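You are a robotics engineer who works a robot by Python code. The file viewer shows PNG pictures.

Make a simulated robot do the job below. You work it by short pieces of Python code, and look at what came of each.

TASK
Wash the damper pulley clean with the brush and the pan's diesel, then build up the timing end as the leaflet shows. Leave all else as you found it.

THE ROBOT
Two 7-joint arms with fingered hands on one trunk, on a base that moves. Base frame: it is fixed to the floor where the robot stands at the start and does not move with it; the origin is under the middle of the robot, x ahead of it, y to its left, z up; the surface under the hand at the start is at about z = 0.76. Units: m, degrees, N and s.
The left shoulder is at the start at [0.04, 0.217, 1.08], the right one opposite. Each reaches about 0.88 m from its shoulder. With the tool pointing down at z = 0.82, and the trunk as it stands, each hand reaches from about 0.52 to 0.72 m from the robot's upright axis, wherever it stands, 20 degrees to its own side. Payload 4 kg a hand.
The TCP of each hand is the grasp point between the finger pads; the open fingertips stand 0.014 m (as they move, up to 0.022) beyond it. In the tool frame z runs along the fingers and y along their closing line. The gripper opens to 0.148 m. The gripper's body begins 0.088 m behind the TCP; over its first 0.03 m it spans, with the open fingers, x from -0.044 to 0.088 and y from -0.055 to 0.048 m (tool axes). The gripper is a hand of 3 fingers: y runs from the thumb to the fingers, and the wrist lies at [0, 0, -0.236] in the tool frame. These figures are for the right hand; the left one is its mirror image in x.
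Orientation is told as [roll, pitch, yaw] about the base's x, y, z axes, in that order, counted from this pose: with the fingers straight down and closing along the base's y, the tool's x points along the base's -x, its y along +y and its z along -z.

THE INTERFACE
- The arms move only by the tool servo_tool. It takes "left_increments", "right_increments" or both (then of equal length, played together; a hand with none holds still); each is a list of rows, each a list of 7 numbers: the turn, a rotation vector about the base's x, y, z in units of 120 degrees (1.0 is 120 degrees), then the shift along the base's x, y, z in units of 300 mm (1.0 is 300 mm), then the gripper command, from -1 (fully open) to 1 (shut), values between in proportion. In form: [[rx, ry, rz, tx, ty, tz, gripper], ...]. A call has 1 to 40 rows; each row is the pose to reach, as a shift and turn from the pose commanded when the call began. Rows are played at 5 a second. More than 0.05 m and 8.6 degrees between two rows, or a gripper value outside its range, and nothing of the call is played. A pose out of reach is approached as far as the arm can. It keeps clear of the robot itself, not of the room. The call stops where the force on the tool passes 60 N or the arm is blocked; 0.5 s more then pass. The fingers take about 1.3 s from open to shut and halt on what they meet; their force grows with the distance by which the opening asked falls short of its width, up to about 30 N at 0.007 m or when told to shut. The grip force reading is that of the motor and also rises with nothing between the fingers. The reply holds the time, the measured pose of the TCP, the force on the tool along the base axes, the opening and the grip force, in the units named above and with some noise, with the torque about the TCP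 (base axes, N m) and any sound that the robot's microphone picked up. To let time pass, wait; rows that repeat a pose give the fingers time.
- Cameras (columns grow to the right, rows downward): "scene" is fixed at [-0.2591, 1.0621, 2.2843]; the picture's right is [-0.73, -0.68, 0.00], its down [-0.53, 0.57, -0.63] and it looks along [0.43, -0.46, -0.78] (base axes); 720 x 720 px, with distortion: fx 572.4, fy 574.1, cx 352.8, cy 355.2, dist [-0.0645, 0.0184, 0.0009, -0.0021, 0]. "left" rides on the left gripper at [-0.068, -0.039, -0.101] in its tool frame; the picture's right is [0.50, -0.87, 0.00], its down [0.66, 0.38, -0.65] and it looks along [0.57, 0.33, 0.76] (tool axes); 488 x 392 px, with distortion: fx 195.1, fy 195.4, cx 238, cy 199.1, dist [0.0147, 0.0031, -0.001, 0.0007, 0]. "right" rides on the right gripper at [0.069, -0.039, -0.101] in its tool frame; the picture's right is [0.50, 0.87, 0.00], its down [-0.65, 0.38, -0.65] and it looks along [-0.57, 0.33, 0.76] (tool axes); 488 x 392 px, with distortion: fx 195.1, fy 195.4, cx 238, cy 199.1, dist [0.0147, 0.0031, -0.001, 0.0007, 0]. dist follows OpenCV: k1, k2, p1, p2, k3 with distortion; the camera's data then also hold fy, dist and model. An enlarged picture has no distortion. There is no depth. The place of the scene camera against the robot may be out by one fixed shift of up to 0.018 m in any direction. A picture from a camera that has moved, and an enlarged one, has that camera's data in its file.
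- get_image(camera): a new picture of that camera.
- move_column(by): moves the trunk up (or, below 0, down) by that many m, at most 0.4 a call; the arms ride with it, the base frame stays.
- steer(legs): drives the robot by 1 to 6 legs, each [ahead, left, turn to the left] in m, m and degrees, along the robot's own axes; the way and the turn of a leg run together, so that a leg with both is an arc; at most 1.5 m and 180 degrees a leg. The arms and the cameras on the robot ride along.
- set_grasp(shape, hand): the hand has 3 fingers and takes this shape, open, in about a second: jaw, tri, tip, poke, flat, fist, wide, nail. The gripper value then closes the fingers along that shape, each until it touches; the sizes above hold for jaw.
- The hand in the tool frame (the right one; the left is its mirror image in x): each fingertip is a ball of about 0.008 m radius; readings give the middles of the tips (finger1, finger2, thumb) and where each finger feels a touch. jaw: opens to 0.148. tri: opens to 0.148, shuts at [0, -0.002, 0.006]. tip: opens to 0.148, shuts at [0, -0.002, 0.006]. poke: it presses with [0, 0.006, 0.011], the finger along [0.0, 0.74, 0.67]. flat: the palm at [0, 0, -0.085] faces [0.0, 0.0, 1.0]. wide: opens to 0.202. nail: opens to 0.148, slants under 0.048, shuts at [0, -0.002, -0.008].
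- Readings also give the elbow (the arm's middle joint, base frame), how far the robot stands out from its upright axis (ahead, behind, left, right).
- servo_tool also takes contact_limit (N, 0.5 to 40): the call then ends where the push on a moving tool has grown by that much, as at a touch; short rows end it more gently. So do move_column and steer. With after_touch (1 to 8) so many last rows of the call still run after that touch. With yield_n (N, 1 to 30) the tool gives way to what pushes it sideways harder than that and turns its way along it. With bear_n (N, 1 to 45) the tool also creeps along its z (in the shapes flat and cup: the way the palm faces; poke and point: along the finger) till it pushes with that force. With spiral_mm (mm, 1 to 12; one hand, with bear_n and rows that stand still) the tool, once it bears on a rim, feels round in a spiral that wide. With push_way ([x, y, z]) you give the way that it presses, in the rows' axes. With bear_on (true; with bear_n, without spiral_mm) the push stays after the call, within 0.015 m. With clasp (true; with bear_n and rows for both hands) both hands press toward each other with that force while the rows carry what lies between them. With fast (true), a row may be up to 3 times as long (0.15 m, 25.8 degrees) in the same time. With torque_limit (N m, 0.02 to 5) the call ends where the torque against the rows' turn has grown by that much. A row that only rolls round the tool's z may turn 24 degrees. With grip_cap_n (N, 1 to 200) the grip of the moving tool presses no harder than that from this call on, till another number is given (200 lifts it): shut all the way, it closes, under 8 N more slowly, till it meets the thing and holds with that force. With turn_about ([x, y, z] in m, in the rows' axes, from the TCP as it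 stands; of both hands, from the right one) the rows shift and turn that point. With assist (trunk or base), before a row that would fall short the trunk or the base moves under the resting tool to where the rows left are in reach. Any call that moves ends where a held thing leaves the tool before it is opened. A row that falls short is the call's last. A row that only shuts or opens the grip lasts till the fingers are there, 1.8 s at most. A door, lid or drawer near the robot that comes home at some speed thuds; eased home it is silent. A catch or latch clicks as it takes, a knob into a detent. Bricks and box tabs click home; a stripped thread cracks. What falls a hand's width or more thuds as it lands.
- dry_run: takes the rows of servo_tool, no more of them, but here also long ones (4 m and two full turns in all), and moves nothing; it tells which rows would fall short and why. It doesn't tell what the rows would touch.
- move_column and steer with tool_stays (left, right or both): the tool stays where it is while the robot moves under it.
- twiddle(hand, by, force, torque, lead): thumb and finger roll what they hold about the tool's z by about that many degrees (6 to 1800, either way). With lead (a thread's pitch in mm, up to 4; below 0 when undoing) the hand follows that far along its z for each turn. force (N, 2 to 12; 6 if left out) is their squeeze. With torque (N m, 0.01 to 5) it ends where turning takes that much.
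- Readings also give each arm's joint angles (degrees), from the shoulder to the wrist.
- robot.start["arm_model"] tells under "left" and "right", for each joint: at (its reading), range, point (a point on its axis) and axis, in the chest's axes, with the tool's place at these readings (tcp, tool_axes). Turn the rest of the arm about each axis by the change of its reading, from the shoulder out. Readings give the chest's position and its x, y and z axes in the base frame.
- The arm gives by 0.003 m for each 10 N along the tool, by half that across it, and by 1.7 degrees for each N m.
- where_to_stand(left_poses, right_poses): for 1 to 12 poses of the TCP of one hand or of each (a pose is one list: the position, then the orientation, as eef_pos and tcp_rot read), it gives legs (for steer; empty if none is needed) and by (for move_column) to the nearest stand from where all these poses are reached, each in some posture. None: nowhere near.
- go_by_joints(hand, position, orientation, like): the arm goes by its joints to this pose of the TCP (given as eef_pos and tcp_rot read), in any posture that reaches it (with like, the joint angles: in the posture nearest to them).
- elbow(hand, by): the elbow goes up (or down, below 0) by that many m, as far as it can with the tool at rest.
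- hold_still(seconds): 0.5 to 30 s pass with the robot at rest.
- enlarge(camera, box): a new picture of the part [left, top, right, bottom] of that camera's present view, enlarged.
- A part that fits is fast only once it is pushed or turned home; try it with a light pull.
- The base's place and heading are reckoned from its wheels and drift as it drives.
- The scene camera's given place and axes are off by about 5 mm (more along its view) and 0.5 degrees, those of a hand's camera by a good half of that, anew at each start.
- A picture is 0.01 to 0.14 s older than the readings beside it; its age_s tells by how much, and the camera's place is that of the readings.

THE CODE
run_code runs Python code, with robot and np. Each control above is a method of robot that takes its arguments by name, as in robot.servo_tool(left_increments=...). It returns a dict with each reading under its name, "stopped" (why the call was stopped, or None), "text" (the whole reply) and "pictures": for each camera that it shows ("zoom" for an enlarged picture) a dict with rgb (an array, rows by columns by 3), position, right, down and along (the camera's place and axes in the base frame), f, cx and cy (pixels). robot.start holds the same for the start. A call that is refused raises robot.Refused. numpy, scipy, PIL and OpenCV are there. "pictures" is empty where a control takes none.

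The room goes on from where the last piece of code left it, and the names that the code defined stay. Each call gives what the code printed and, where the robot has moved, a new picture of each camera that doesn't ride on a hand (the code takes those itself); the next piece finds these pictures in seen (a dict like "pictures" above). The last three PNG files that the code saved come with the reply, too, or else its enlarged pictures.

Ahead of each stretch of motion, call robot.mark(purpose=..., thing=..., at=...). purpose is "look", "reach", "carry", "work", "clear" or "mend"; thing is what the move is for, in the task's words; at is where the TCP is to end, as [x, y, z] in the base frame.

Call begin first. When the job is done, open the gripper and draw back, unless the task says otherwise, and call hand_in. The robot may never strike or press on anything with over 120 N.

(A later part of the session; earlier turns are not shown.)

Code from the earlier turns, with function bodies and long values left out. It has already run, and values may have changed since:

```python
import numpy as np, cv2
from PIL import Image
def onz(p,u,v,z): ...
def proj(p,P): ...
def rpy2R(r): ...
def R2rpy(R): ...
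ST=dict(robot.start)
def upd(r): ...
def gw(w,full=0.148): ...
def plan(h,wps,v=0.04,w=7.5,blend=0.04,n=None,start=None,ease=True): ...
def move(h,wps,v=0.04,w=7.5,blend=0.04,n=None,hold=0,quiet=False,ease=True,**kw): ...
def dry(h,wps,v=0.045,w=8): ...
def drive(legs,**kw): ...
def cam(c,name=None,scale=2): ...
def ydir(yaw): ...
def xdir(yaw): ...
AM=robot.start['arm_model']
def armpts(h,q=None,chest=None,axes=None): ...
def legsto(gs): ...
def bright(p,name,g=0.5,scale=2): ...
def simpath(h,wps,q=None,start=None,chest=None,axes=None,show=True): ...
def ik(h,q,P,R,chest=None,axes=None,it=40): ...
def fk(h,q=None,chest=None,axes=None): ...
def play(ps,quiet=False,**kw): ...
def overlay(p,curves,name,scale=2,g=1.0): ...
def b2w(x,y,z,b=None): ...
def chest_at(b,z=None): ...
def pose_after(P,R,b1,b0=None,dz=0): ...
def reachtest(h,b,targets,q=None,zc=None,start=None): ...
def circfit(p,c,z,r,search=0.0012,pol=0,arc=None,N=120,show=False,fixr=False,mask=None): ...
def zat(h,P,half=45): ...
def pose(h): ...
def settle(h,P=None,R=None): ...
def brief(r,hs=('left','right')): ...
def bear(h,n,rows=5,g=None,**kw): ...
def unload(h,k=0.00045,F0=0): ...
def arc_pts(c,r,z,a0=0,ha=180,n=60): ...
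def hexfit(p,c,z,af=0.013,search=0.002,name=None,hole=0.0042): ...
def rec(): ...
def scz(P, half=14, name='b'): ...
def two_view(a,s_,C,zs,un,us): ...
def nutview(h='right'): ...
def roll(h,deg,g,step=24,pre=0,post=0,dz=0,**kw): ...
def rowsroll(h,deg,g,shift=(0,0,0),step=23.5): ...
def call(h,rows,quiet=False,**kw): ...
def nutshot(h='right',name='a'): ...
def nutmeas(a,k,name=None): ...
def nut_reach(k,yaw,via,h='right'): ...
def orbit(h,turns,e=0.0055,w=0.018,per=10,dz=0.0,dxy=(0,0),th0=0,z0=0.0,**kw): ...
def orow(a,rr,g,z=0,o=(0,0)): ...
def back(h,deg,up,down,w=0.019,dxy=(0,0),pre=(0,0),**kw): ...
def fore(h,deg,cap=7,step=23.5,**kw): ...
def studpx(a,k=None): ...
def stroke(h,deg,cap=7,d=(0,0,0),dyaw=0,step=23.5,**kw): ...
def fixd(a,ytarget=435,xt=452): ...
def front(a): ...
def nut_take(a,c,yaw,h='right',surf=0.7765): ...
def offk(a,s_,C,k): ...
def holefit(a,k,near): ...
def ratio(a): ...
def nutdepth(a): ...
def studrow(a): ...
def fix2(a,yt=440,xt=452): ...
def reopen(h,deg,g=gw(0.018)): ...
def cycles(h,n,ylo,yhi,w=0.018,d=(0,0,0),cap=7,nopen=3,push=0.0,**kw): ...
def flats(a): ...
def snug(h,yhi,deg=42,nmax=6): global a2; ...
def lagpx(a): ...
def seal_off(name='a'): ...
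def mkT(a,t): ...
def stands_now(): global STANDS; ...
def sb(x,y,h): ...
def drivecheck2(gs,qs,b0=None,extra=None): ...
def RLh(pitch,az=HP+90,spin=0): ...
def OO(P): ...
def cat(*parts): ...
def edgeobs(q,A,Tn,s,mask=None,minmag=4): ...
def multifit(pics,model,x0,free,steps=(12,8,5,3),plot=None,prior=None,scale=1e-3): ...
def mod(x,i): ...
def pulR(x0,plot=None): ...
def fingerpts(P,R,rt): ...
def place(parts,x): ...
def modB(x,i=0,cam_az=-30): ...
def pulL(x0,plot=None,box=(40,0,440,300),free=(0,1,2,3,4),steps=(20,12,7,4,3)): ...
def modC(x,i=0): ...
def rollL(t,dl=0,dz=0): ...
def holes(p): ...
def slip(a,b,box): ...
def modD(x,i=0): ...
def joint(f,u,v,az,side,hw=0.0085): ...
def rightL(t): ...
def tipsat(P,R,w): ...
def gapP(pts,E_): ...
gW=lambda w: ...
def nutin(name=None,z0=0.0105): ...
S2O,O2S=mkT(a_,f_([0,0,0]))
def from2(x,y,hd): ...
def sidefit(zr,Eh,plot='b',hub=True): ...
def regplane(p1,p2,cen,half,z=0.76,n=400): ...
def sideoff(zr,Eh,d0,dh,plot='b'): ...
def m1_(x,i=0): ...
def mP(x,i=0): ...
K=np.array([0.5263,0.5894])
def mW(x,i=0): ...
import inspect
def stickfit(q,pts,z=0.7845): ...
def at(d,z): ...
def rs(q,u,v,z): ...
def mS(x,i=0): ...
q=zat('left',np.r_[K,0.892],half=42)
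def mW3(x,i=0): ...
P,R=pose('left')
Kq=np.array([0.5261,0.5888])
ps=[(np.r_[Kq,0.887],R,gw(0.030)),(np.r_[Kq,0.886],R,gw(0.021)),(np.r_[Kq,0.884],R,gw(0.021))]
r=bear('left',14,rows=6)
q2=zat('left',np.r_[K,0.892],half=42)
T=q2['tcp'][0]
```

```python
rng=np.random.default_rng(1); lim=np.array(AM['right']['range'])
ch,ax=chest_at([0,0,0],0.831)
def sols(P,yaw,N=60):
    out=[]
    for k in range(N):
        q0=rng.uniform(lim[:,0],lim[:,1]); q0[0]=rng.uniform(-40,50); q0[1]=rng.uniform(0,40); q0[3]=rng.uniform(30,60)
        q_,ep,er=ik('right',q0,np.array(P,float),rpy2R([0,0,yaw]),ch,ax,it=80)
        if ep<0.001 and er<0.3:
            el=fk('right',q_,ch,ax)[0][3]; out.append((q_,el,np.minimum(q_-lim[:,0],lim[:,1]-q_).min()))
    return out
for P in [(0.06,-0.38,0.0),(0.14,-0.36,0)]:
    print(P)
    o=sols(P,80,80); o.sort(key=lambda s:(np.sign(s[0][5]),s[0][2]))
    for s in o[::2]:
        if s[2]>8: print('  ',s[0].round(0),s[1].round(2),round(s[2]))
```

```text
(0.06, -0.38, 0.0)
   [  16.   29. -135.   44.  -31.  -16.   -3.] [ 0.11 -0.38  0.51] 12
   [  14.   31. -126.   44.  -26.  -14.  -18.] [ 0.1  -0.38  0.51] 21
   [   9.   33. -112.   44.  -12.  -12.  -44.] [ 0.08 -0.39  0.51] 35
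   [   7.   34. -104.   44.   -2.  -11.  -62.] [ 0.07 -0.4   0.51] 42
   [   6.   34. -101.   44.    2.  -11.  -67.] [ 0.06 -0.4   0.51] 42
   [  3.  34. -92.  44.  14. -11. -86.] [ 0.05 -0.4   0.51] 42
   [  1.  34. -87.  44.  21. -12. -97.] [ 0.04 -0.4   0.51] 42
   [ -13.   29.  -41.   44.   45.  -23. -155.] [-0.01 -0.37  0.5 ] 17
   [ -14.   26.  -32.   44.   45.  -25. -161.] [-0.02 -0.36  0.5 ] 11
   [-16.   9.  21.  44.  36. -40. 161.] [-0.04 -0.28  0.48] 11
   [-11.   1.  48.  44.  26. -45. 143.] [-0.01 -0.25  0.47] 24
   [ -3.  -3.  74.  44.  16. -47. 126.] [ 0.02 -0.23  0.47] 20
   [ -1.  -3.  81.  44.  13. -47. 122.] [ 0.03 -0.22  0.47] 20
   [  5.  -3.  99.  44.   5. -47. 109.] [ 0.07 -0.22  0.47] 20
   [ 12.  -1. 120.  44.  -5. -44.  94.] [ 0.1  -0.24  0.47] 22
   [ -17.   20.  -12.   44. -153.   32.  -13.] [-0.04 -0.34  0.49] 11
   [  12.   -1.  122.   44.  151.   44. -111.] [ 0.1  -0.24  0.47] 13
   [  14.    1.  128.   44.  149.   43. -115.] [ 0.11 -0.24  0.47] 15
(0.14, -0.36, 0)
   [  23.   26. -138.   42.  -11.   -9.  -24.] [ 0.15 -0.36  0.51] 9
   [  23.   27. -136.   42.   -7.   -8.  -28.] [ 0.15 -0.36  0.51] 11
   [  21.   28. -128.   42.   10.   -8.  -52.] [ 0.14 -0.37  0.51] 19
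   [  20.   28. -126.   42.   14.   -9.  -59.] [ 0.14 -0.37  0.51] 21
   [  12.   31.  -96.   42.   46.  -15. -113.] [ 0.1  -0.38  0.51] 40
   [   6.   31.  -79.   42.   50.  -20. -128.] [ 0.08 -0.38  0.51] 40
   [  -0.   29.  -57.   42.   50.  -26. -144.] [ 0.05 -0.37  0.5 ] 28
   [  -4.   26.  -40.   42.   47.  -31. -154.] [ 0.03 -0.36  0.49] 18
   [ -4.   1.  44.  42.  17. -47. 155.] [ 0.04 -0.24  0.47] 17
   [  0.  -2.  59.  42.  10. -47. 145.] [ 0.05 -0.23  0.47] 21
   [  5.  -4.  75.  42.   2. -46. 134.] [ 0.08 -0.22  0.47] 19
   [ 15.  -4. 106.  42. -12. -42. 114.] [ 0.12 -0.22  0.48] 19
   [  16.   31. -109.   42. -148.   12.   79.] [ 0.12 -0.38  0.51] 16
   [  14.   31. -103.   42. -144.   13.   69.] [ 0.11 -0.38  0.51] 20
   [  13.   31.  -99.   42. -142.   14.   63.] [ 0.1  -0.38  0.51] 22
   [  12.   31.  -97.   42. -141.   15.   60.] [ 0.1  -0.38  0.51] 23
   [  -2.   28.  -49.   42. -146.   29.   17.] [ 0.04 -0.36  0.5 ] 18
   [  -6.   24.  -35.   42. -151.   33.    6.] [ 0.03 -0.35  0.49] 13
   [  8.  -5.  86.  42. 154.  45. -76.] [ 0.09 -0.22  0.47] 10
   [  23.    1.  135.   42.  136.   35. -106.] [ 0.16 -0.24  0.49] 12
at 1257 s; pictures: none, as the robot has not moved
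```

```python
def bestq(P,yaw):
    o=[]
    for q3 in (-80,-65,-50,-35,-20):
        q_,ep,er=ik('right',[0,28,q3,42,-140,29,17],np.array(P,float),rpy2R([0,0,yaw]),ch,ax,it=80)
        if ep<0.001 and er<0.3: o.append((q_,np.minimum(q_-lim[:,0],lim[:,1]-q_).min()))
    return o
for P in [(0.14,-0.36,0),(0.18,-0.34,0),(0.22,-0.32,0),(0.18,-0.37,0)]:
    print(P,np.hypot(*P[:2]).round(3))
    for q_,m in bestq(P,80): print('   ',q_.round(0),round(m),fk('right',q_,ch,ax)[0][3].round(2))
b=ST['robot x, y, heading']
for P in [(0.14,-0.36),(0.18,-0.34),(0.06,-0.38)]:
    for z in (0.0,0.02,0.04):
        W=b2w(P[0],P[1],z)
        r=robot.where_to_stand(right_poses=[[*map(float,W),0,0,80+b[2]]])
        print(P,z,r['text'][:200] if isinstance(r,dict) else r)
```

```text
(0.14, -0.36, 0) 0.386
    [   3.   30.  -67.   42. -141.   23.   31.] 23 [ 0.06 -0.38  0.5 ]
    [   0.   29.  -59.   42. -143.   26.   25.] 21 [ 0.05 -0.37  0.5 ]
    [  -2.   28.  -51.   42. -145.   28.   19.] 19 [ 0.04 -0.37  0.5 ]
    [  -4.   26.  -43.   42. -148.   30.   12.] 16 [ 0.04 -0.36  0.49]
    [  -5.   24.  -35.   42. -151.   33.    7.] 13 [ 0.03 -0.35  0.49]
(0.18, -0.34, 0) 0.385
    [   7.   27.  -69.   39. -140.   27.   29.] 24 [ 0.09 -0.36  0.5 ]
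    [   5.   26.  -61.   39. -143.   29.   23.] 21 [ 0.08 -0.35  0.5 ]
    [   3.   25.  -52.   39. -146.   31.   18.] 18 [ 0.07 -0.35  0.49]
    [   1.   24.  -44.   39. -150.   34.   13.] 14 [ 0.06 -0.34  0.49]
    [  -1.   22.  -36.   39. -153.   36.    7.] 11 [ 0.06 -0.34  0.49]
(0.22, -0.32, 0) 0.388
    [  12.   23.  -70.   34. -135.   29.   24.] 29 [ 0.12 -0.33  0.5 ]
    [  10.   22.  -61.   34. -140.   31.   19.] 24 [ 0.11 -0.33  0.49]
    [   8.   21.  -53.   34. -145.   33.   15.] 19 [ 0.1  -0.33  0.49]
    [   7.   20.  -45.   34. -149.   35.   11.] 15 [ 0.1  -0.32  0.49]
    [   5.   19.  -37.   34. -153.   37.    6.] 11 [ 0.09 -0.32  0.48]
(0.18, -0.37, 0) 0.411
    [   8.   28.  -70.   34. -125.   23.   17.] 32 [ 0.09 -0.36  0.5 ]
    [   6.   27.  -61.   34. -130.   26.   12.] 32 [ 0.09 -0.36  0.5 ]
    [   4.   26.  -53.   34. -135.   28.    8.] 29 [ 0.08 -0.35  0.5 ]
    [   3.   25.  -45.   34. -139.   31.    3.] 25 [ 0.07 -0.35  0.49]
    [   1.   23.  -36.   34. -144.   33.   -1.] 20 [ 0.07 -0.34  0.49]
(0.14, -0.36) 0.0 legs: None
by: None
(0.14, -0.36) 0.02 legs: None
by: None
(0.14, -0.36) 0.04 legs: [[0.075, 0.0, 0.0]]
by: -0.2
(0.18, -0.34) 0.0 legs: None
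by: None
(0.18, -0.34) 0.02 legs: None
by: None
(0.18, -0.34) 0.04 legs: [[0.075, 0.0, 0.0]]
by: -0.2
(0.06, -0.38) 0.0 legs: None
by: None
(0.06, -0.38) 0.02 legs: None
by: None
(0.06, -0.38) 0.04 legs: [[-0.15, -0.075, 0.0], [0.0, 0.0, 30.0]]
by: -0.2
at 1257 s; pictures: scene
```

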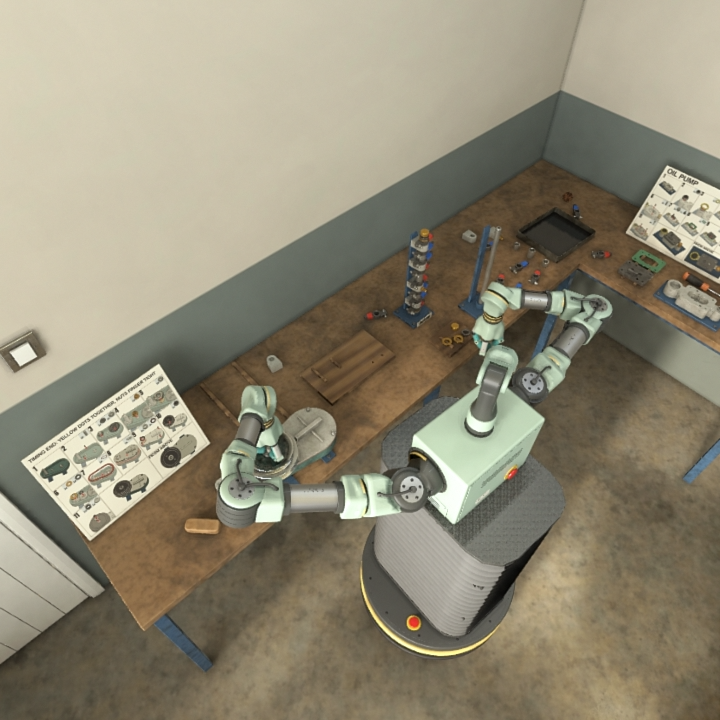

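```python
NF=np.array([-0.125,-0.363,0.005])
q=zat('scene',O2S(NF),half=60)
overlay(q,[arc_pts(O2S(NF)[:2],0.04,0.0,n=24)[0]],'b',scale=1)
p=cam('right'); overlay(p,[arc_pts(NF[:2],0.05,0.0,n=24)[0]],'a',scale=2)
```

```text
at 1257 s; pictures: b.png, a.png
```

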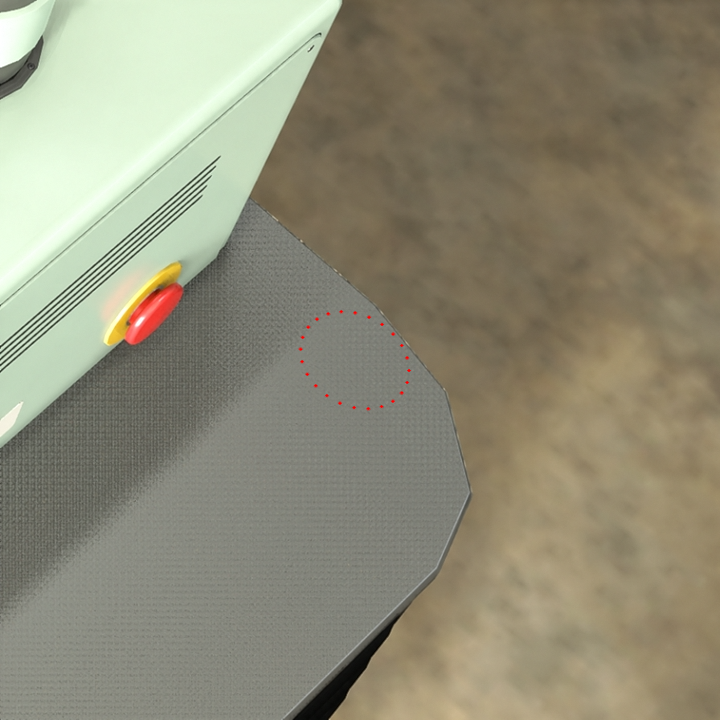

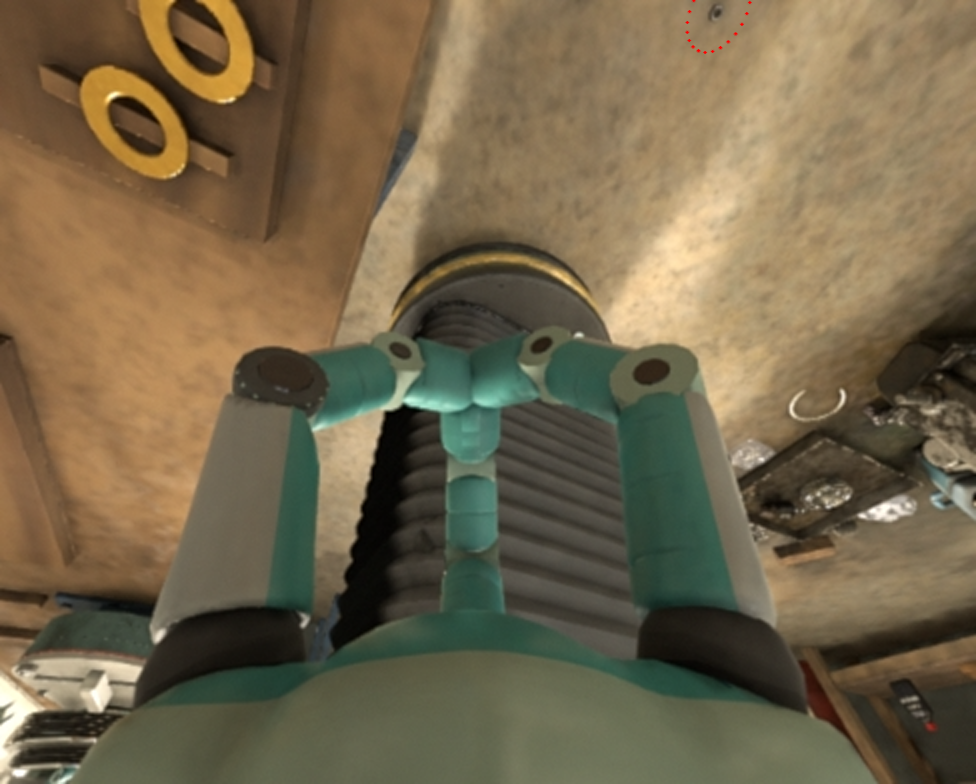

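```python
unload('left'); P,R=pose('left'); b=ST['robot x, y, heading']
LP=b2w(0.27,0.43,1.02)
wl=[(np.r_[P[:2],0.93],R,gw(0.04)),(np.r_[P[0]-0.04,P[1]+0.02,1.0],None,-1),(LP,[0,0,20],-1)]
dry('left',wl); qL=simpath('left',wl)
hd=b[2]; G=np.r_[(NF-0.115*xdir(hd)+0.34*ydir(hd))[:2],hd]; print(G)
legs=drivecheck2([G],{'left':qL,'right':ST['right_joint angles']})
```

```text
dry: every row is in reach
left fingertips at the last pose, as now bent (base frame): [[0.405, 0.72, 1.027], [0.376, 0.71, 1.027], [0.4, 0.691, 1.027]]
left q [ 169.   84. -134.  124. -128.  152.  -78.] elbow [0.232 0.894 1.129] err 0.0001 clear (0.69, [0.53, 0.59, 1.12], (np.float64(0.554), np.float64(-0.211)))
[-1.61192498e-01 -5.90743063e-03 -1.29000000e+01]
left (0.531, [0.28, 0.34, 1.13], (np.float64(0.554), np.float64(-0.211)), [-0.16, -0.01, -12.9])
right (0.154, [0.21, -0.28, 0.97], (np.float64(0.373), np.float64(-0.383)), [-0.01, 0.26, -12.9])
[[-0.113, -0.388, 0.0]] min scene x -0.183
at 1257 s; pictures: scene
```

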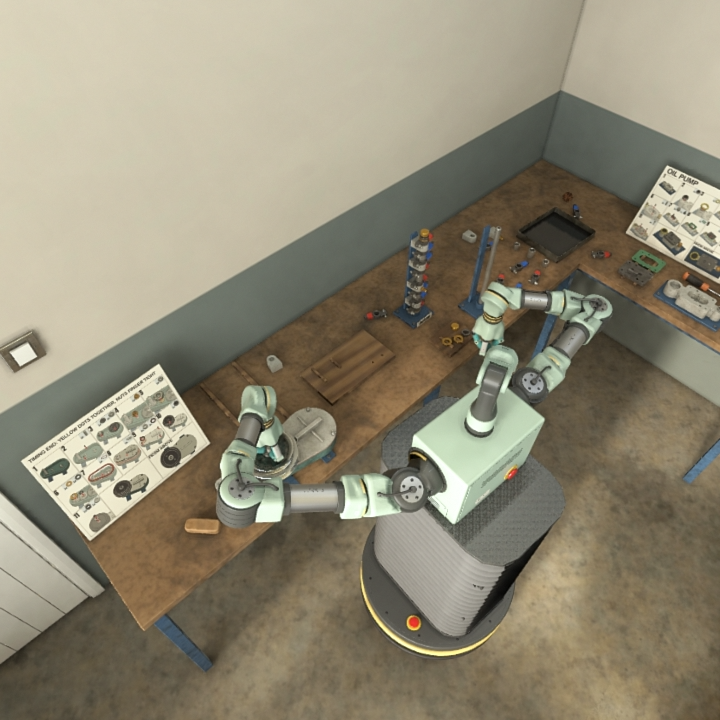

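```python
LP=b2w(0.26,0.54,0.97)
wl=[(np.r_[P[:2],0.925],R,gw(0.035)),(np.r_[P[0]-0.03,P[1]+0.04,0.965],None,gw(0.09)),(LP,[0,0,20],-1)]
qL=simpath('left',wl)
robot.mark(purpose='clear',thing='washer',at=[float(v) for v in LP])
r=move('left',wl,v=0.04,blend=0.03)
robot.mark(purpose='mend',thing='big nut on the floor',at=[float(v) for v in pose_after(*pose('right'),G)[0]])
r=drive(legs)
p=cam('right'); overlay(p,[arc_pts(NF[:2],0.05,0.0,n=24)[0]],'a',scale=2)
```

```text
left q [ 113.   98.  -84.  113. -155.  164. -114.] elbow [0.184 0.91  1.071] err 0.0002 clear (0.69, [0.53, 0.59, 1.12], (np.float64(0.554), np.float64(-0.211)))
t=1259.6 stop=None
 left P=[0.4117, 0.8153, 0.9693] rot=[0.1, 0.4, 20.0] F=[-0.4, 0.2, -1.4] T=[0.0, 0.0, 0.01] w=0.1483 gf=0.1
 | stops so far: 3, the hardest at 83 N
t=1262.2 stop=None
 left P=[0.2158, 0.4556, 0.9691] rot=[0.1, 0.5, 20.1] F=[0.1, 0.6, -0.1] T=[0.01, 0.05, -0.02] w=0.1483 gf=0.0
 right P=[0.045, -0.4716, 0.8662] rot=[0.2, 0.3, 77.3] F=[-0.1, -1.2, 0.2] T=[-0.01, 0.0, 0.02] w=0.0000 gf=3.6
 | stops so far: 3, the hardest at 83 N
 base [-0.1581, -0.0132, -13.0] chest [-0.158, -0.0126, 1.0733] out [0.372, 0.276, 0.646, 0.646]
at 1262 s; pictures: scene, a.png
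```

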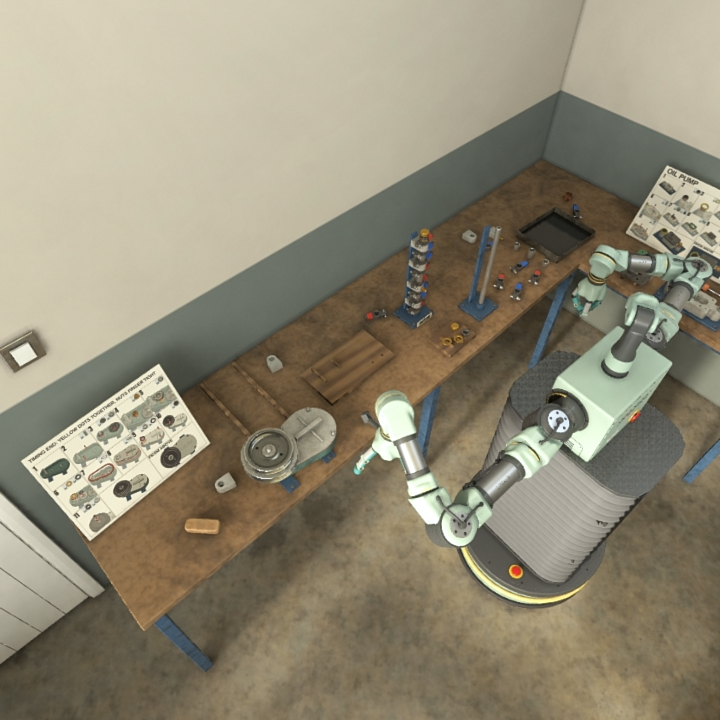

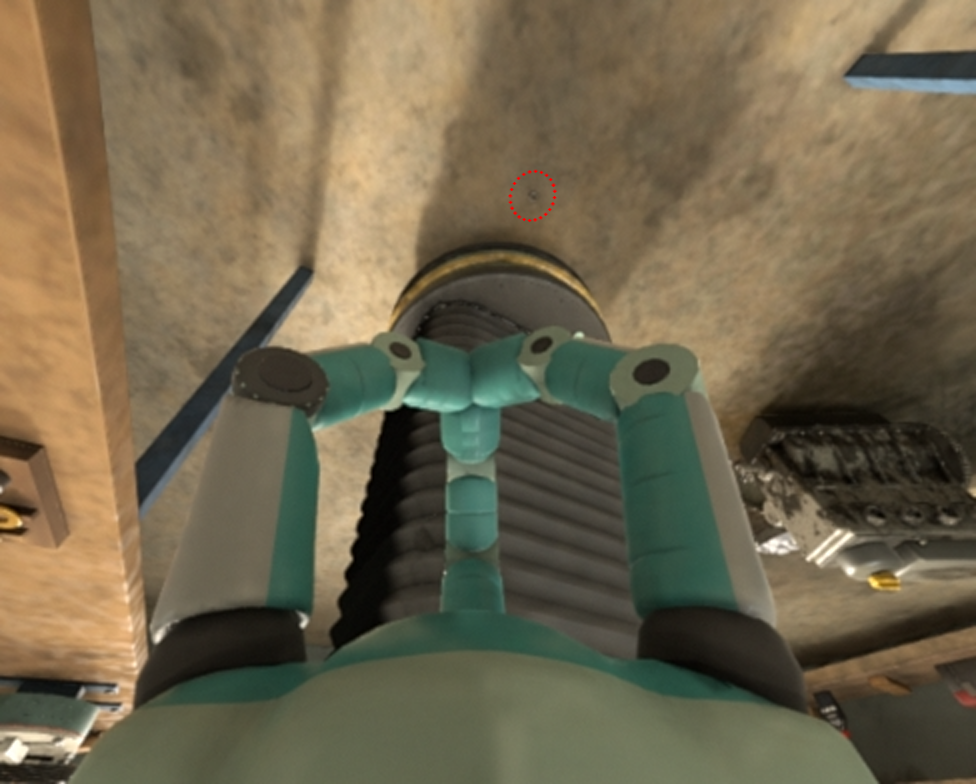

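```python
p=cam('left'); 
E=[np.array([x,y,0.76]) for y in np.linspace(0.2,0.8,25) for x in [0.39+(y-0.49)*0.15]]
pts=armpts('left'); print(max(P[0]+r for P,r in pts), ST['left_joint angles'],ST['left_elbow'])
overlay(p,[E,[e-[0.05,0,0] for e in E]],'a',scale=2)
q=zat('right',NF,half=25); Image.fromarray(bright(q) if False else np.asarray(q['rgb'])).save('b.png')
```

```text
0.32565042348104944 [109.8, 97.8, -80.3, 112.5, -155.6, 164.9, -115.2] [-0.0126, 0.5472, 1.0719]
at 1262 s; pictures: a.png, b.png
```

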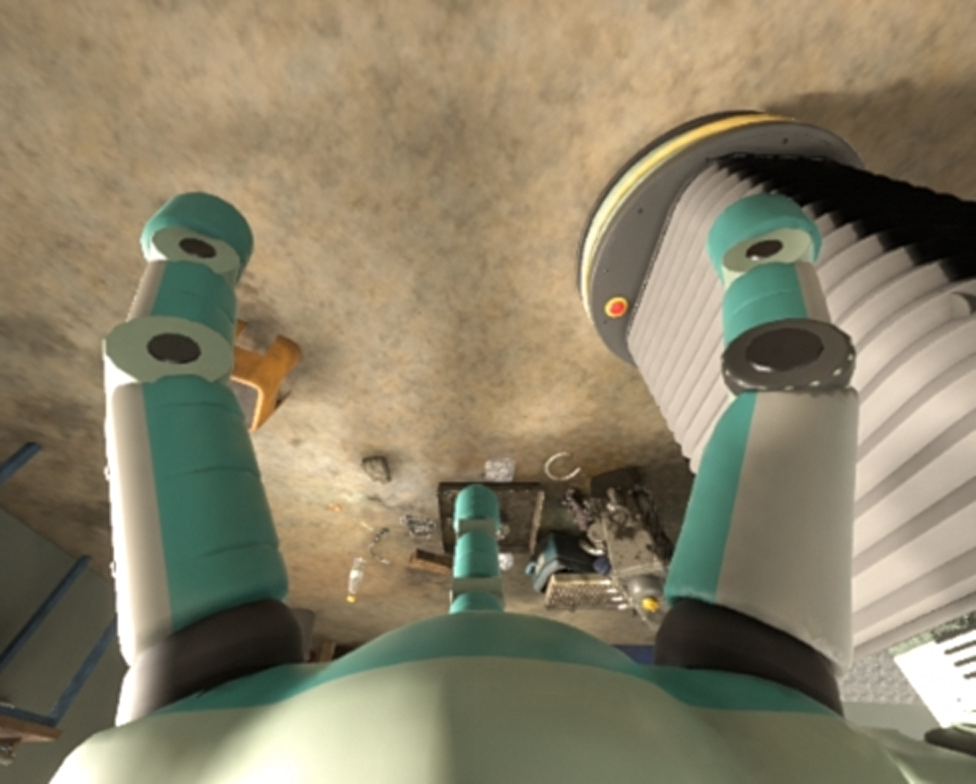

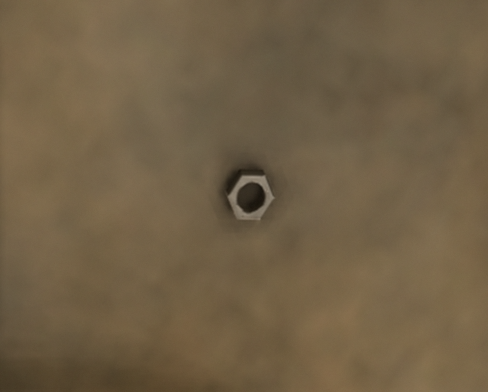

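```python
print(ST['trunk travel left (down, up)'])
dz=ST['trunk travel left (down, up)'][0]
robot.mark(purpose='mend',thing='big nut on the floor',at=[float(v) for v in pose('right')[0]+[0,0,dz]])
r=upd(robot.move_column(by=float(dz))); brief(r); print(r['chest position'],r['trunk travel left (down, up)'])
q=zat('right',NF,half=22)
u=np.ravel(proj(q,NF)); 
c,az,v=hexfit(q,onz(q,250,197,0.01)[:2],0.01,af=0.0188,search=0.012,name='a',hole=0.0062); print(c,az)
Image.fromarray(np.asarray(q['rgb'])).save('b.png')
b=ST['robot x, y, heading']; print('base frame',(c-[b[0],b[1],0])@xdir(b[2]),(c-[b[0],b[1],0])@ydir(b[2]))
```

```text
[-0.244, 0.262]
t=1265.7 stop=None
 left P=[0.2156, 0.4545, 0.7279] rot=[0.2, 0.4, 20.1] F=[1.0, -0.1, 0.4] T=[-0.02, 0.02, -0.03] w=0.1483 gf=0.1
 right P=[0.042, -0.4722, 0.6228] rot=[0.1, 0.2, 77.3] F=[-0.4, -0.3, 0.1] T=[0.01, -0.04, -0.03] w=0.0000 gf=3.5
 | stops so far: 3, the hardest at 83 N
[-0.1584, -0.0149, 0.8295] [0.0, 0.506]
[-0.12797943 -0.36845258  0.01      ] 45.306235081346564
base frame 0.10926302012895825 -0.3393718270424752
at 1266 s; pictures: scene, a.png, b.png
```

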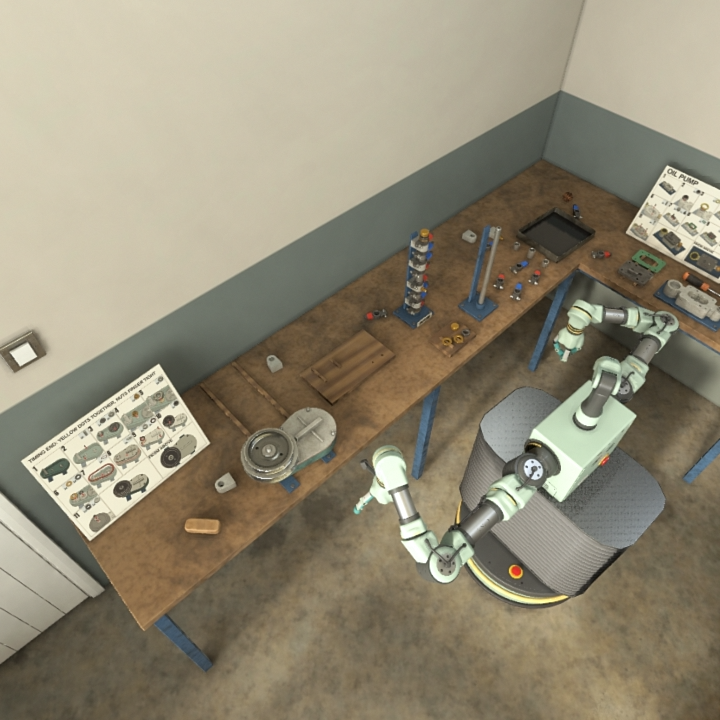

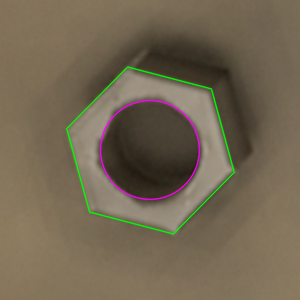

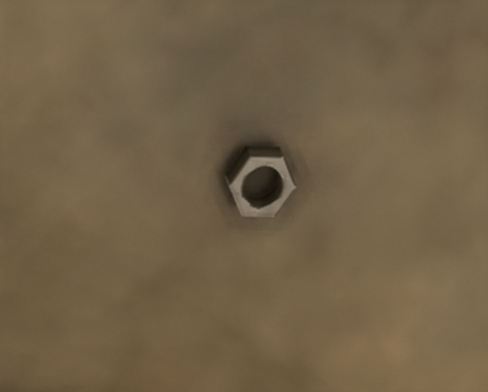

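```python
NF=c.copy(); YN=az+30
wps=[([-0.05,-0.45,0.35],[0,0,YN],gw(0.04)),([NF[0],NF[1]-0.01,0.12],None,None),([NF[0],NF[1],0.05],None,None),([NF[0],NF[1],0.0],None,None)]
dry('right',wps)
q=np.array(ST['right_joint angles'],float)
for P_,R_,g_ in plan('right',wps,v=0.05,ease=False):
    q,ep,er=ik('right',q,P_,R_); print(P_.round(3),q.round(0),round(ep,4),fk('right',q)[0][3].round(2))
```

```text
dry: right hand would fall short: row 10, 11, 12, 13, 14, 15, 16, 17 (row 10: joint 5 at its end (1 is at the shoulder); short by 0.03 m and 0.0 degrees; another posture of the arm reaches the last pose; with assist the robot looks for a place from which the rows are in reach)
right fingertips at the last pose, as now bent (base frame): [[-0.13, -0.375, 0.005], [-0.128, -0.363, 0.005], [-0.121, -0.371, 0.006]]
[ 0.027 -0.469  0.578] [  99.   89. -103.  136. -126.  106.   13.] 0.0 [-0.22 -0.6   0.83]
[ 0.012 -0.465  0.533] [  93.   91. -108.  137. -130.   96.   19.] 0.0 [-0.23 -0.59  0.82]
[-0.003 -0.461  0.489] [  88.   90. -114.  137. -135.   86.   25.] 0.0 [-0.23 -0.59  0.82]
[-0.018 -0.458  0.444] [  82.   89. -120.  135. -140.   76.   33.] 0.0 [-0.22 -0.6   0.81]
[-0.033 -0.454  0.399] [  76.   85. -125.  132. -146.   67.   42.] 0.0 [-0.21 -0.6   0.8 ]
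[-0.048 -0.449  0.355] [  70.   81. -129.  128. -153.   59.   52.] 0.0 [-0.18 -0.6   0.79]
[-0.063 -0.438  0.311] [  62.   75. -130.  123. -161.   53.   64.] 0.0 [-0.16 -0.59  0.76]
[-0.078 -0.425  0.268] [   6.   72.  -71.  118. -164.   61.   48.] 0.0002 [-0.22 -0.57  0.69]
[-0.092 -0.411  0.225] [ -12.   64.  -49.  110. -164.   62.   36.] 0.0147 [-0.26 -0.54  0.65]
[-0.107 -0.398  0.182] [ -14.   59.  -49.  101. -164.   56.   34.] 0.0263 [-0.27 -0.52  0.62]
[-0.121 -0.385  0.139] [ -14.   52.  -49.   91. -164.   51.   32.] 0.031 [-0.27 -0.49  0.59]
[-0.128 -0.375  0.094] [ -14.   45.  -49.   79. -164.   45.   29.] 0.0278 [-0.27 -0.46  0.56]
[-0.128 -0.369  0.047] [ -11.   37.  -50.   67. -164.   39.   27.] 0.0107 [-0.25 -0.42  0.53]
[-0.128 -0.368  0.   ] [  -6.   28.  -52.   49. -157.   29.   23.] 0.0 [-0.22 -0.38  0.5 ]
at 1266 s; pictures: scene
```

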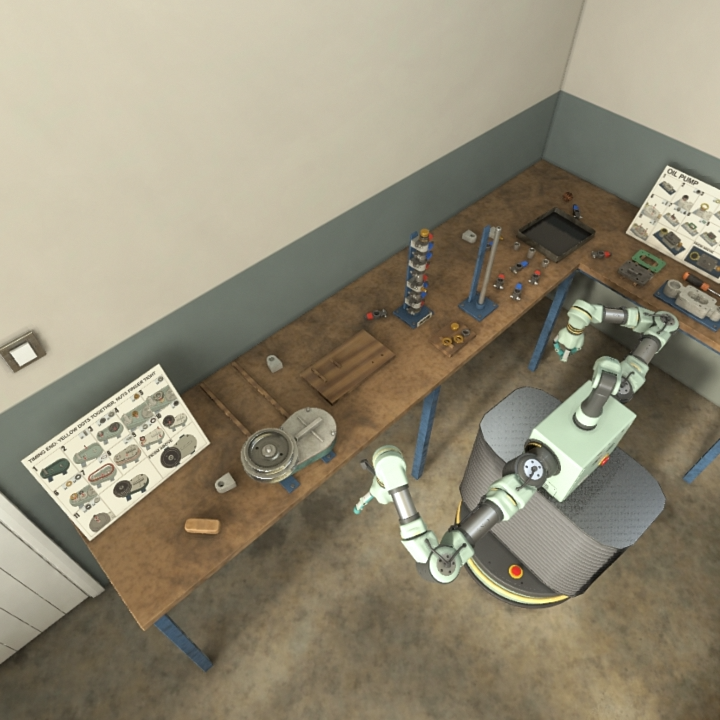

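```python
def bestm(P,R,q3s=range(-130,-10,10)):
    best=(-99,None)
    for q3 in q3s:
        q_,ep,er=ik('right',[5+(-q3-50)*0.3,40,q3,60,-140,35,20],np.array(P,float),R,it=80)
        if ep<0.0005 and er<0.3 and q_[5]>12:
            m=np.minimum(q_-lim[:,0],lim[:,1]-q_).min()
            if m>best[0]: best=(m,q_)
    return best
Rn=rpy2R([0,0,YN])
for z in (0.0,0.015,0.03,0.06,0.1,0.15,0.2,0.3):
    s='z %.3f '%z
    for (dx,dy) in [(0,0),(0.0,-0.04),(0.04,0),(0.04,-0.04),(0.08,-0.08),(0.14,-0.10),(0,-0.1),(0,-0.15)]:
        m,q_=bestm(NF*[1,1,0]+dx*xdir(b[2])+dy*ydir(b[2])+[0,0,z],Rn); s+=' %4d/%4d'%(m,q_[2] if q_ is not None else 0)
    print(s)
print(bestm(NF*[1,1,0],Rn))
```

```text
z 0.000     7/ -64   22/ -68   16/ -83   36/ -98  -99/   0  -99/   0   25/ -56  -99/   0
z 0.015     2/ -58   14/ -60   10/ -77   23/ -84   31/-101  -99/   0   38/ -46   15/ -65
z 0.030   -99/   0    9/ -53    5/ -76   16/ -72   42/ -90   18/ -60   34/ -70   33/ -37
z 0.060   -99/   0    3/ -46    0/ -71    8/ -66   29/ -92   43/ -77   20/ -53   50/ -81
z 0.100   -99/   0  -99/   0  -99/   0    2/ -59   18/ -80   42/-103   12/ -45   29/ -60
z 0.150   -99/   0  -99/   0  -99/   0  -99/   0   12/ -73   30/-109    7/ -37   20/ -43
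z 0.200   -99/   0  -99/   0  -99/   0  -99/   0    9/ -66   24/-110    5/ -28   16/ -26
z 0.300   -99/   0  -99/   0  -99/   0  -99/   0    9/ -57   23/-114    3/ -14    9/ -21
(np.float64(7.205740737655191), array([  -2.04642728,   30.6920656 ,  -64.81319754,   48.594174  ,
       -156.79425926,   25.75898966,   35.57674413]))
at 1266 s; pictures: none, as the robot has not moved
```

```python
def floorpath(N,g=None):
    X,Y=xdir(b[2]),ydir(b[2]); N=np.r_[N[:2],0]
    return [(N+0.13*X-0.10*Y+[0,0,0.33],[0,0,YN],g),(N+0.08*X-0.07*Y+[0,0,0.13],None,None),(N+0.015*X-0.015*Y+[0,0,0.05],None,None),(N+[0,0,0.028],None,None)]
for dx,dy in [(0.03,-0.03),(0.025,-0.035),(0.02,-0.02)]:
    N=NF+dx*xdir(b[2])+dy*ydir(b[2]); wps=floorpath(N,gw(0.04))+[(np.r_[N[:2],-0.006],None,None)]
    print(dx,dy); dry('right',wps,v=0.03); simpath('right',wps)
```

```text
0.03 -0.03
dry: every row is in reach
right fingertips at the last pose, as now bent (base frame): [[-0.108, -0.411, -0.001], [-0.105, -0.399, -0.001], [-0.098, -0.407, 0.0]]
right q [  17.   29. -115.   38. -143.    7.   73.] elbow [-0.125 -0.401  0.508] err 0.0001 clear (0.277, [0.04, -0.47, 0.85], (np.float64(0.373), np.float64(-0.383)))
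0.025 -0.035
dry: every row is in reach
right fingertips at the last pose, as now bent (base frame): [[-0.114, -0.414, -0.001], [-0.111, -0.403, -0.001], [-0.104, -0.411, 0.0]]
right q [  16.   29. -114.   37. -144.    6.   74.] elbow [-0.129 -0.402  0.508] err 0.0001 clear (0.277, [0.04, -0.47, 0.85], (np.float64(0.373), np.float64(-0.383)))
0.02 -0.02
dry: every row is in reach
right fingertips at the last pose, as now bent (base frame): [[-0.115, -0.399, -0.001], [-0.113, -0.387, -0.001], [-0.106, -0.395, 0.0]]
right q [  14.   30. -109.   41. -152.   11.   75.] elbow [-0.135 -0.403  0.508] err 0.0000 clear (0.277, [0.04, -0.47, 0.85], (np.float64(0.373), np.float64(-0.383)))
at 1266 s; pictures: scene
```

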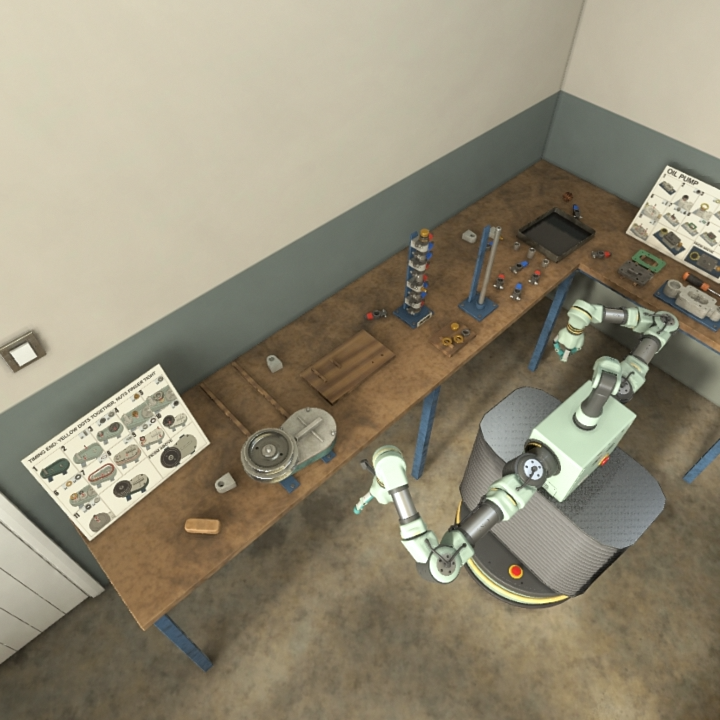

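```python
SH=(0.035,-0.025); N=NF+SH[0]*xdir(b[2])+SH[1]*ydir(b[2])
qh,ep,er=ik('right',[0,36,-66,55,-150,30,30],np.r_[N[:2],0.03],Rn,it=80); print(qh.round(0),ep)
print(ik('right',qh,np.r_[N[:2],0.0],Rn)[0].round(0))
q0=np.array(ST['right_joint angles'])
for t in np.linspace(0,1,9):
    p_,R_=fk('right',q0+t*(qh-q0)); d=p_[7]-[b[0],b[1],0]; print(round(t,2),p_[7].round(2),'radial',np.hypot(*d[:2]).round(3),R2rpy(R_).round(0),'elbow',p_[3].round(2))
```

```text
[   0.   37.  -65.   58. -154.   32.   32.] 6.354233004642494e-06
[   3.   31.  -69.   42. -140.   23.   23.]
0.0 [ 0.04 -0.47  0.63] radial 0.497 [-0.  0. 77.] elbow [-0.21 -0.6   0.84]
0.12 [ 0.1  -0.49  0.59] radial 0.545 [-3.  2. 76.] elbow [-0.17 -0.6   0.83]
0.25 [ 0.15 -0.51  0.53] radial 0.582 [-5.  3. 76.] elbow [-0.13 -0.6   0.81]
0.38 [ 0.18 -0.52  0.45] radial 0.605 [-7.  3. 76.] elbow [-0.1  -0.59  0.77]
0.5 [ 0.18 -0.51  0.36] radial 0.606 [-8.  2. 76.] elbow [-0.09 -0.57  0.72]
0.62 [ 0.16 -0.5   0.27] radial 0.584 [-8.  2. 76.] elbow [-0.09 -0.55  0.66]
0.75 [ 0.11 -0.48  0.18] radial 0.536 [-7.  1. 76.] elbow [-0.11 -0.51  0.6 ]
0.88 [ 0.02 -0.44  0.09] radial 0.467 [-4.  1. 76.] elbow [-0.15 -0.48  0.56]
1.0 [-0.1  -0.4   0.03] radial 0.392 [-0.  0. 75.] elbow [-0.2  -0.43  0.52]
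at 1266 s; pictures: none, as the robot has not moved
```

```python
robot.mark(purpose='mend',thing='big nut on the floor',at=[float(NF[0]),float(NF[1]),0.028])
r=drive([[-0.035,0.027,0]]); b=ST['robot x, y, heading']
print('nut in base frame',(NF-[b[0],b[1],0])@xdir(b[2]),(NF-[b[0],b[1],0])@ydir(b[2]))
wps=floorpath(NF,gw(0.034)); wps[-1]=(np.r_[NF[:2],0.032],None,None)
d=dry('right',wps+[(np.r_[NF[:2],-0.004],None,None)],v=0.03)
if 'every row' in d['text']:
    r=move('right',wps,v=0.035,blend=0.03); print(r['right_joint angles'],r['right_elbow'],r['chest position'])
    q=zat('right',NF,half=40); print(q['tcp'][0]); Image.fromarray(cv2.resize(np.asarray(q['rgb']),None,fx=2,fy=2)).save('b.png')
```

```text
t=1267.0 stop=None
 left P=[0.1872, 0.4869, 0.7271] rot=[0.1, 0.4, 20.1] F=[1.1, 0.2, 0.1] T=[-0.04, 0.0, 0.0] w=0.1483 gf=0.0
 right P=[0.0148, -0.438, 0.6232] rot=[0.1, 0.3, 77.3] F=[0.2, 0.1, 0.3] T=[-0.02, -0.02, 0.04] w=0.0000 gf=3.6
 | stops so far: 3, the hardest at 83 N
 base [-0.1839, 0.0188, -12.7] chest [-0.1857, 0.0191, 0.8297] out [0.37, 0.276, 0.644, 0.648]
nut in base frame 0.13968845353980963 -0.3654843455729108
dry: every row is in reach
right fingertips at the last pose, as now bent (base frame): [[-0.13, -0.376, 0.002], [-0.128, -0.364, 0.002], [-0.121, -0.372, 0.003]]
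t=1272.7 stop=None
 right P=[-0.1244, -0.3705, 0.0297] rot=[0.0, -0.2, 75.2] F=[-0.3, -0.3, -0.8] T=[0.01, 0.0, 0.0] w=0.0333 gf=0.1
 | stops so far: 3, the hardest at 83 N
[16.1, 38.9, -102.7, 57.8, -159.7, 21.1, 72.0] [-0.1665, -0.4166, 0.5401] [-0.1854, 0.0192, 0.8297]
[-0.12532857 -0.3712067   0.03101023]
at 1273 s; pictures: scene, b.png
```

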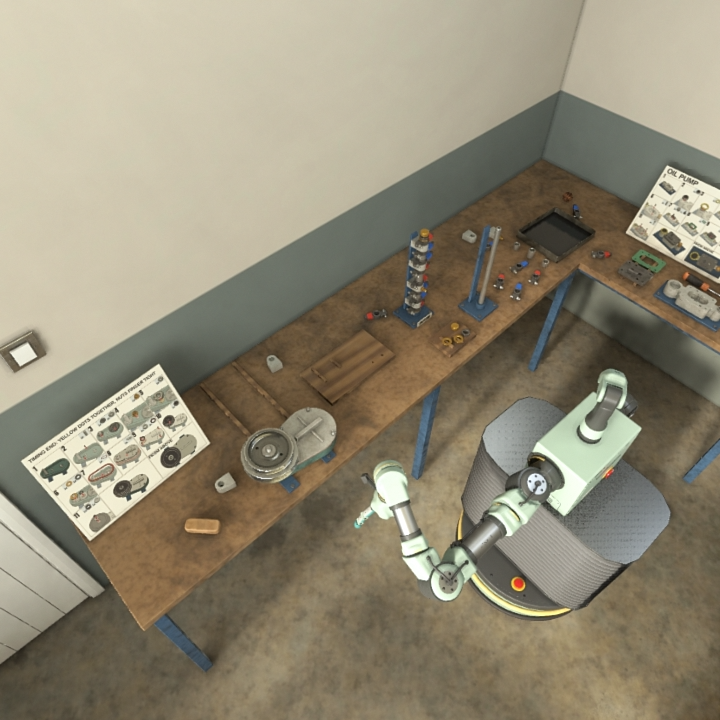

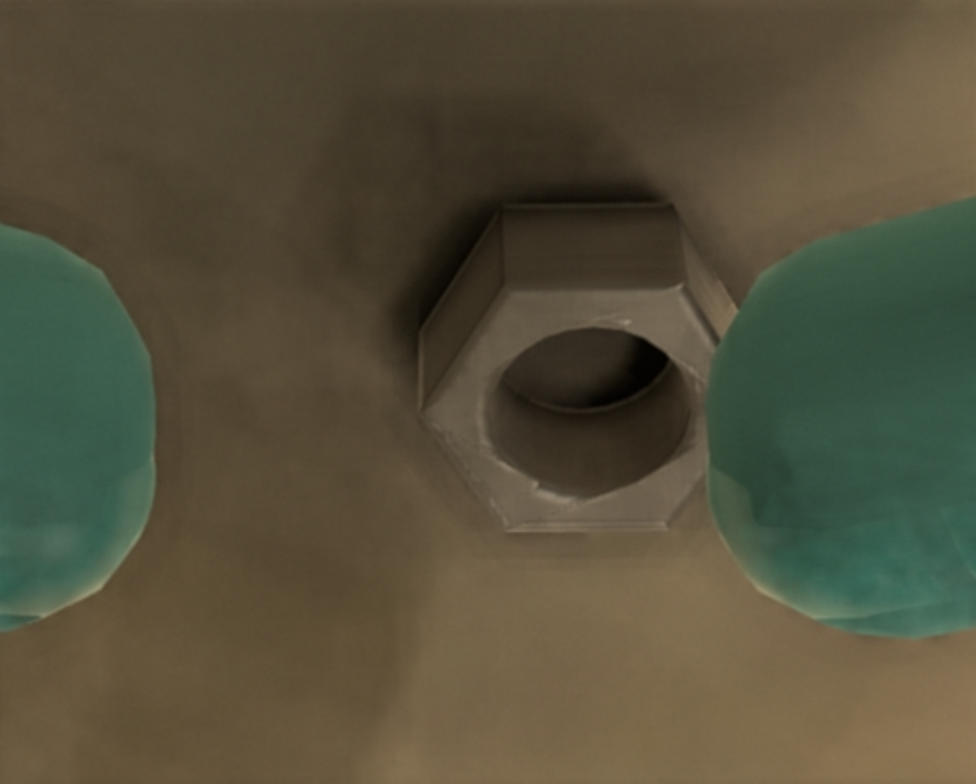

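```python
def hexmodel(x,i=0):
    V=np.array([[x[6]/np.sqrt(3)*np.cos(t),x[6]/np.sqrt(3)*np.sin(t),0] for t in np.radians(np.arange(7)*60)])
    A=np.vstack([np.linspace(V[k],V[k+1],12)[2:-2] for k in range(6)]); T=np.vstack([np.tile((V[k+1]-V[k])/np.linalg.norm(V[k+1]-V[k]),(8,1)) for k in range(6)])
    return place([(A,T),arc_pts([0,0],x[7],0,n=40)],x)
for z in (0.006,0.008,0.010,0.012):
    a_=rs(q,503,290,z); b_=rs(q,684,287,z); c_=rs(q,507,531,z); d_=rs(q,668,530,z); e_=rs(q,502,204,z-0.01)
    print(z,'AF',np.linalg.norm((a_+b_)/2-(c_+d_)/2).round(4),'side',np.linalg.norm(a_-b_).round(4),np.linalg.norm(c_-d_).round(4),((a_+b_+c_+d_)/4).round(4),(e_-a_).round(4))
c0=rs(q,589,414,0.01)
xn,s=multifit([q],hexmodel,[*c0,0,0,az-30,0.0188,0.0062],(0,1,2,5),steps=(8,6,4,3),scale=[1e-3]*3+[1]*3+[1e-3]*2); print(xn,s)
overlay(q,[hexmodel(xn)[0]],'b',scale=2,g=0.7)
```

```text
0.006 AF 0.0187 side 0.0111 0.0107 [-0.1355 -0.3658  0.006 ] [ 0.     -0.0003 -0.01  ]
0.008 AF 0.0184 side 0.0109 0.0105 [-0.135  -0.3671  0.008 ] [-0.     -0.0002 -0.01  ]
0.01 AF 0.0181 side 0.0108 0.0104 [-0.1346 -0.3684  0.01  ] [-0.     -0.0001 -0.01  ]
0.012 AF 0.0178 side 0.0106 0.0102 [-0.1341 -0.3697  0.012 ] [-0.0001 -0.     -0.01  ]
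[-1.34884134e-01 -3.67544726e-01  8.39975534e-03  0.00000000e+00
  0.00000000e+00  1.53130391e+01  1.88000000e-02  6.20000000e-03] n [73] med 0.41 good 0.68
at 1273 s; pictures: b.png
```

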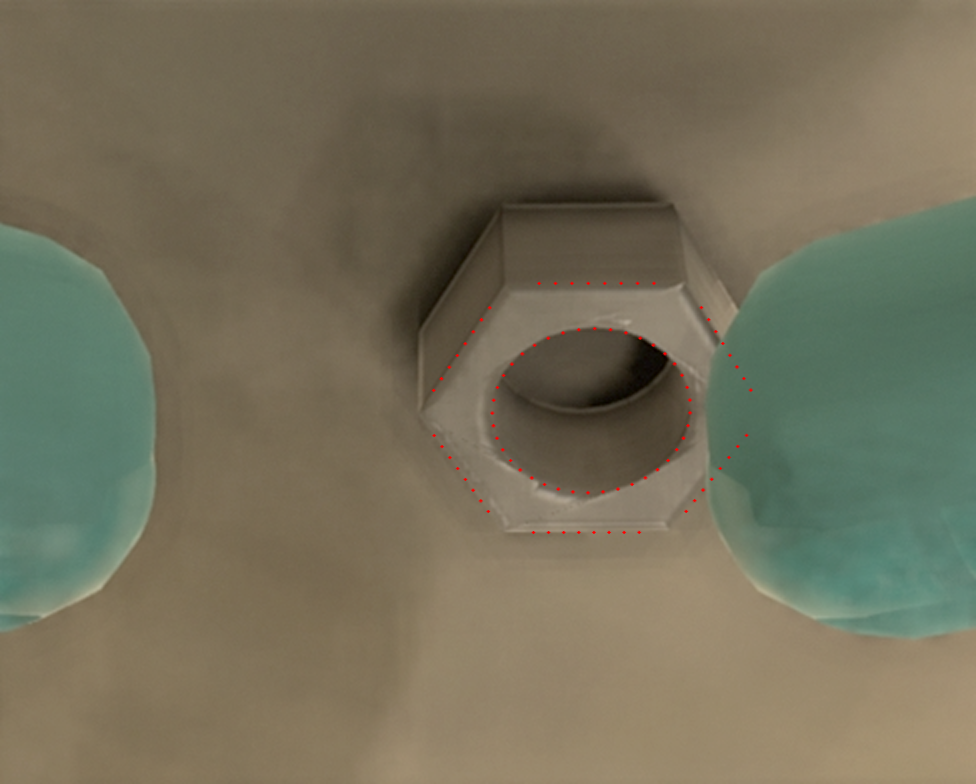

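```python
settle('right',*q['tcp']); NF=xn[:3].copy(); Rn=rpy2R([0,0,75.3])
wps=[(np.r_[NF[:2],0.019],Rn,gw(0.033)),(np.r_[NF[:2],0.0035],Rn,gw(0.033))]
dry('right',wps,v=0.01)
robot.mark(purpose='mend',thing='big nut on the floor',at=[float(NF[0]),float(NF[1]),0.0])
r=move('right',wps,v=0.008,blend=0.004,hold=1); print(r['right_joint angles'])
q=zat('right',NF,half=42); T,Rt=q['tcp']; print(T)
xn2,s=multifit([q],hexmodel,xn,(0,1,2,5),steps=(25,15,8,6,4,3),scale=[1e-3]*3+[1]*3+[1e-3]*2); print(xn2,s,xn2[:3]-T,R2rpy(Rt))
overlay(q,[hexmodel(xn2)[0]],'b',scale=2,g=0.7)
```

```text
dry: every row is in reach
right fingertips at the last pose, as now bent (base frame): [[-0.154, -0.384, 0.012], [-0.143, -0.343, 0.011], [-0.112, -0.373, 0.011]]
t=1274.2 stop=None
 right P=[-0.1366, -0.3672, 0.0034] rot=[0.0, -0.2, 75.2] F=[-0.1, 0.0, -0.4] T=[0.01, 0.0, 0.03] w=0.0333 gf=0.1
 | stops so far: 3, the hardest at 83 N
[13.0, 33.2, -101.1, 45.4, -150.6, 14.1, 65.4]
[-0.13641576 -0.36675379  0.00195357]
[-1.35926648e-01 -3.66590038e-01  6.62560804e-03  0.00000000e+00
  0.00000000e+00  1.59767244e+01  1.88000000e-02  6.20000000e-03] n [82] med 0.39 good 0.85 [0.00048911 0.00016375 0.00467204] [ 7.49843909e-02 -8.52782356e-02  7.52792753e+01]
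at 1274 s; pictures: scene, b.png
```

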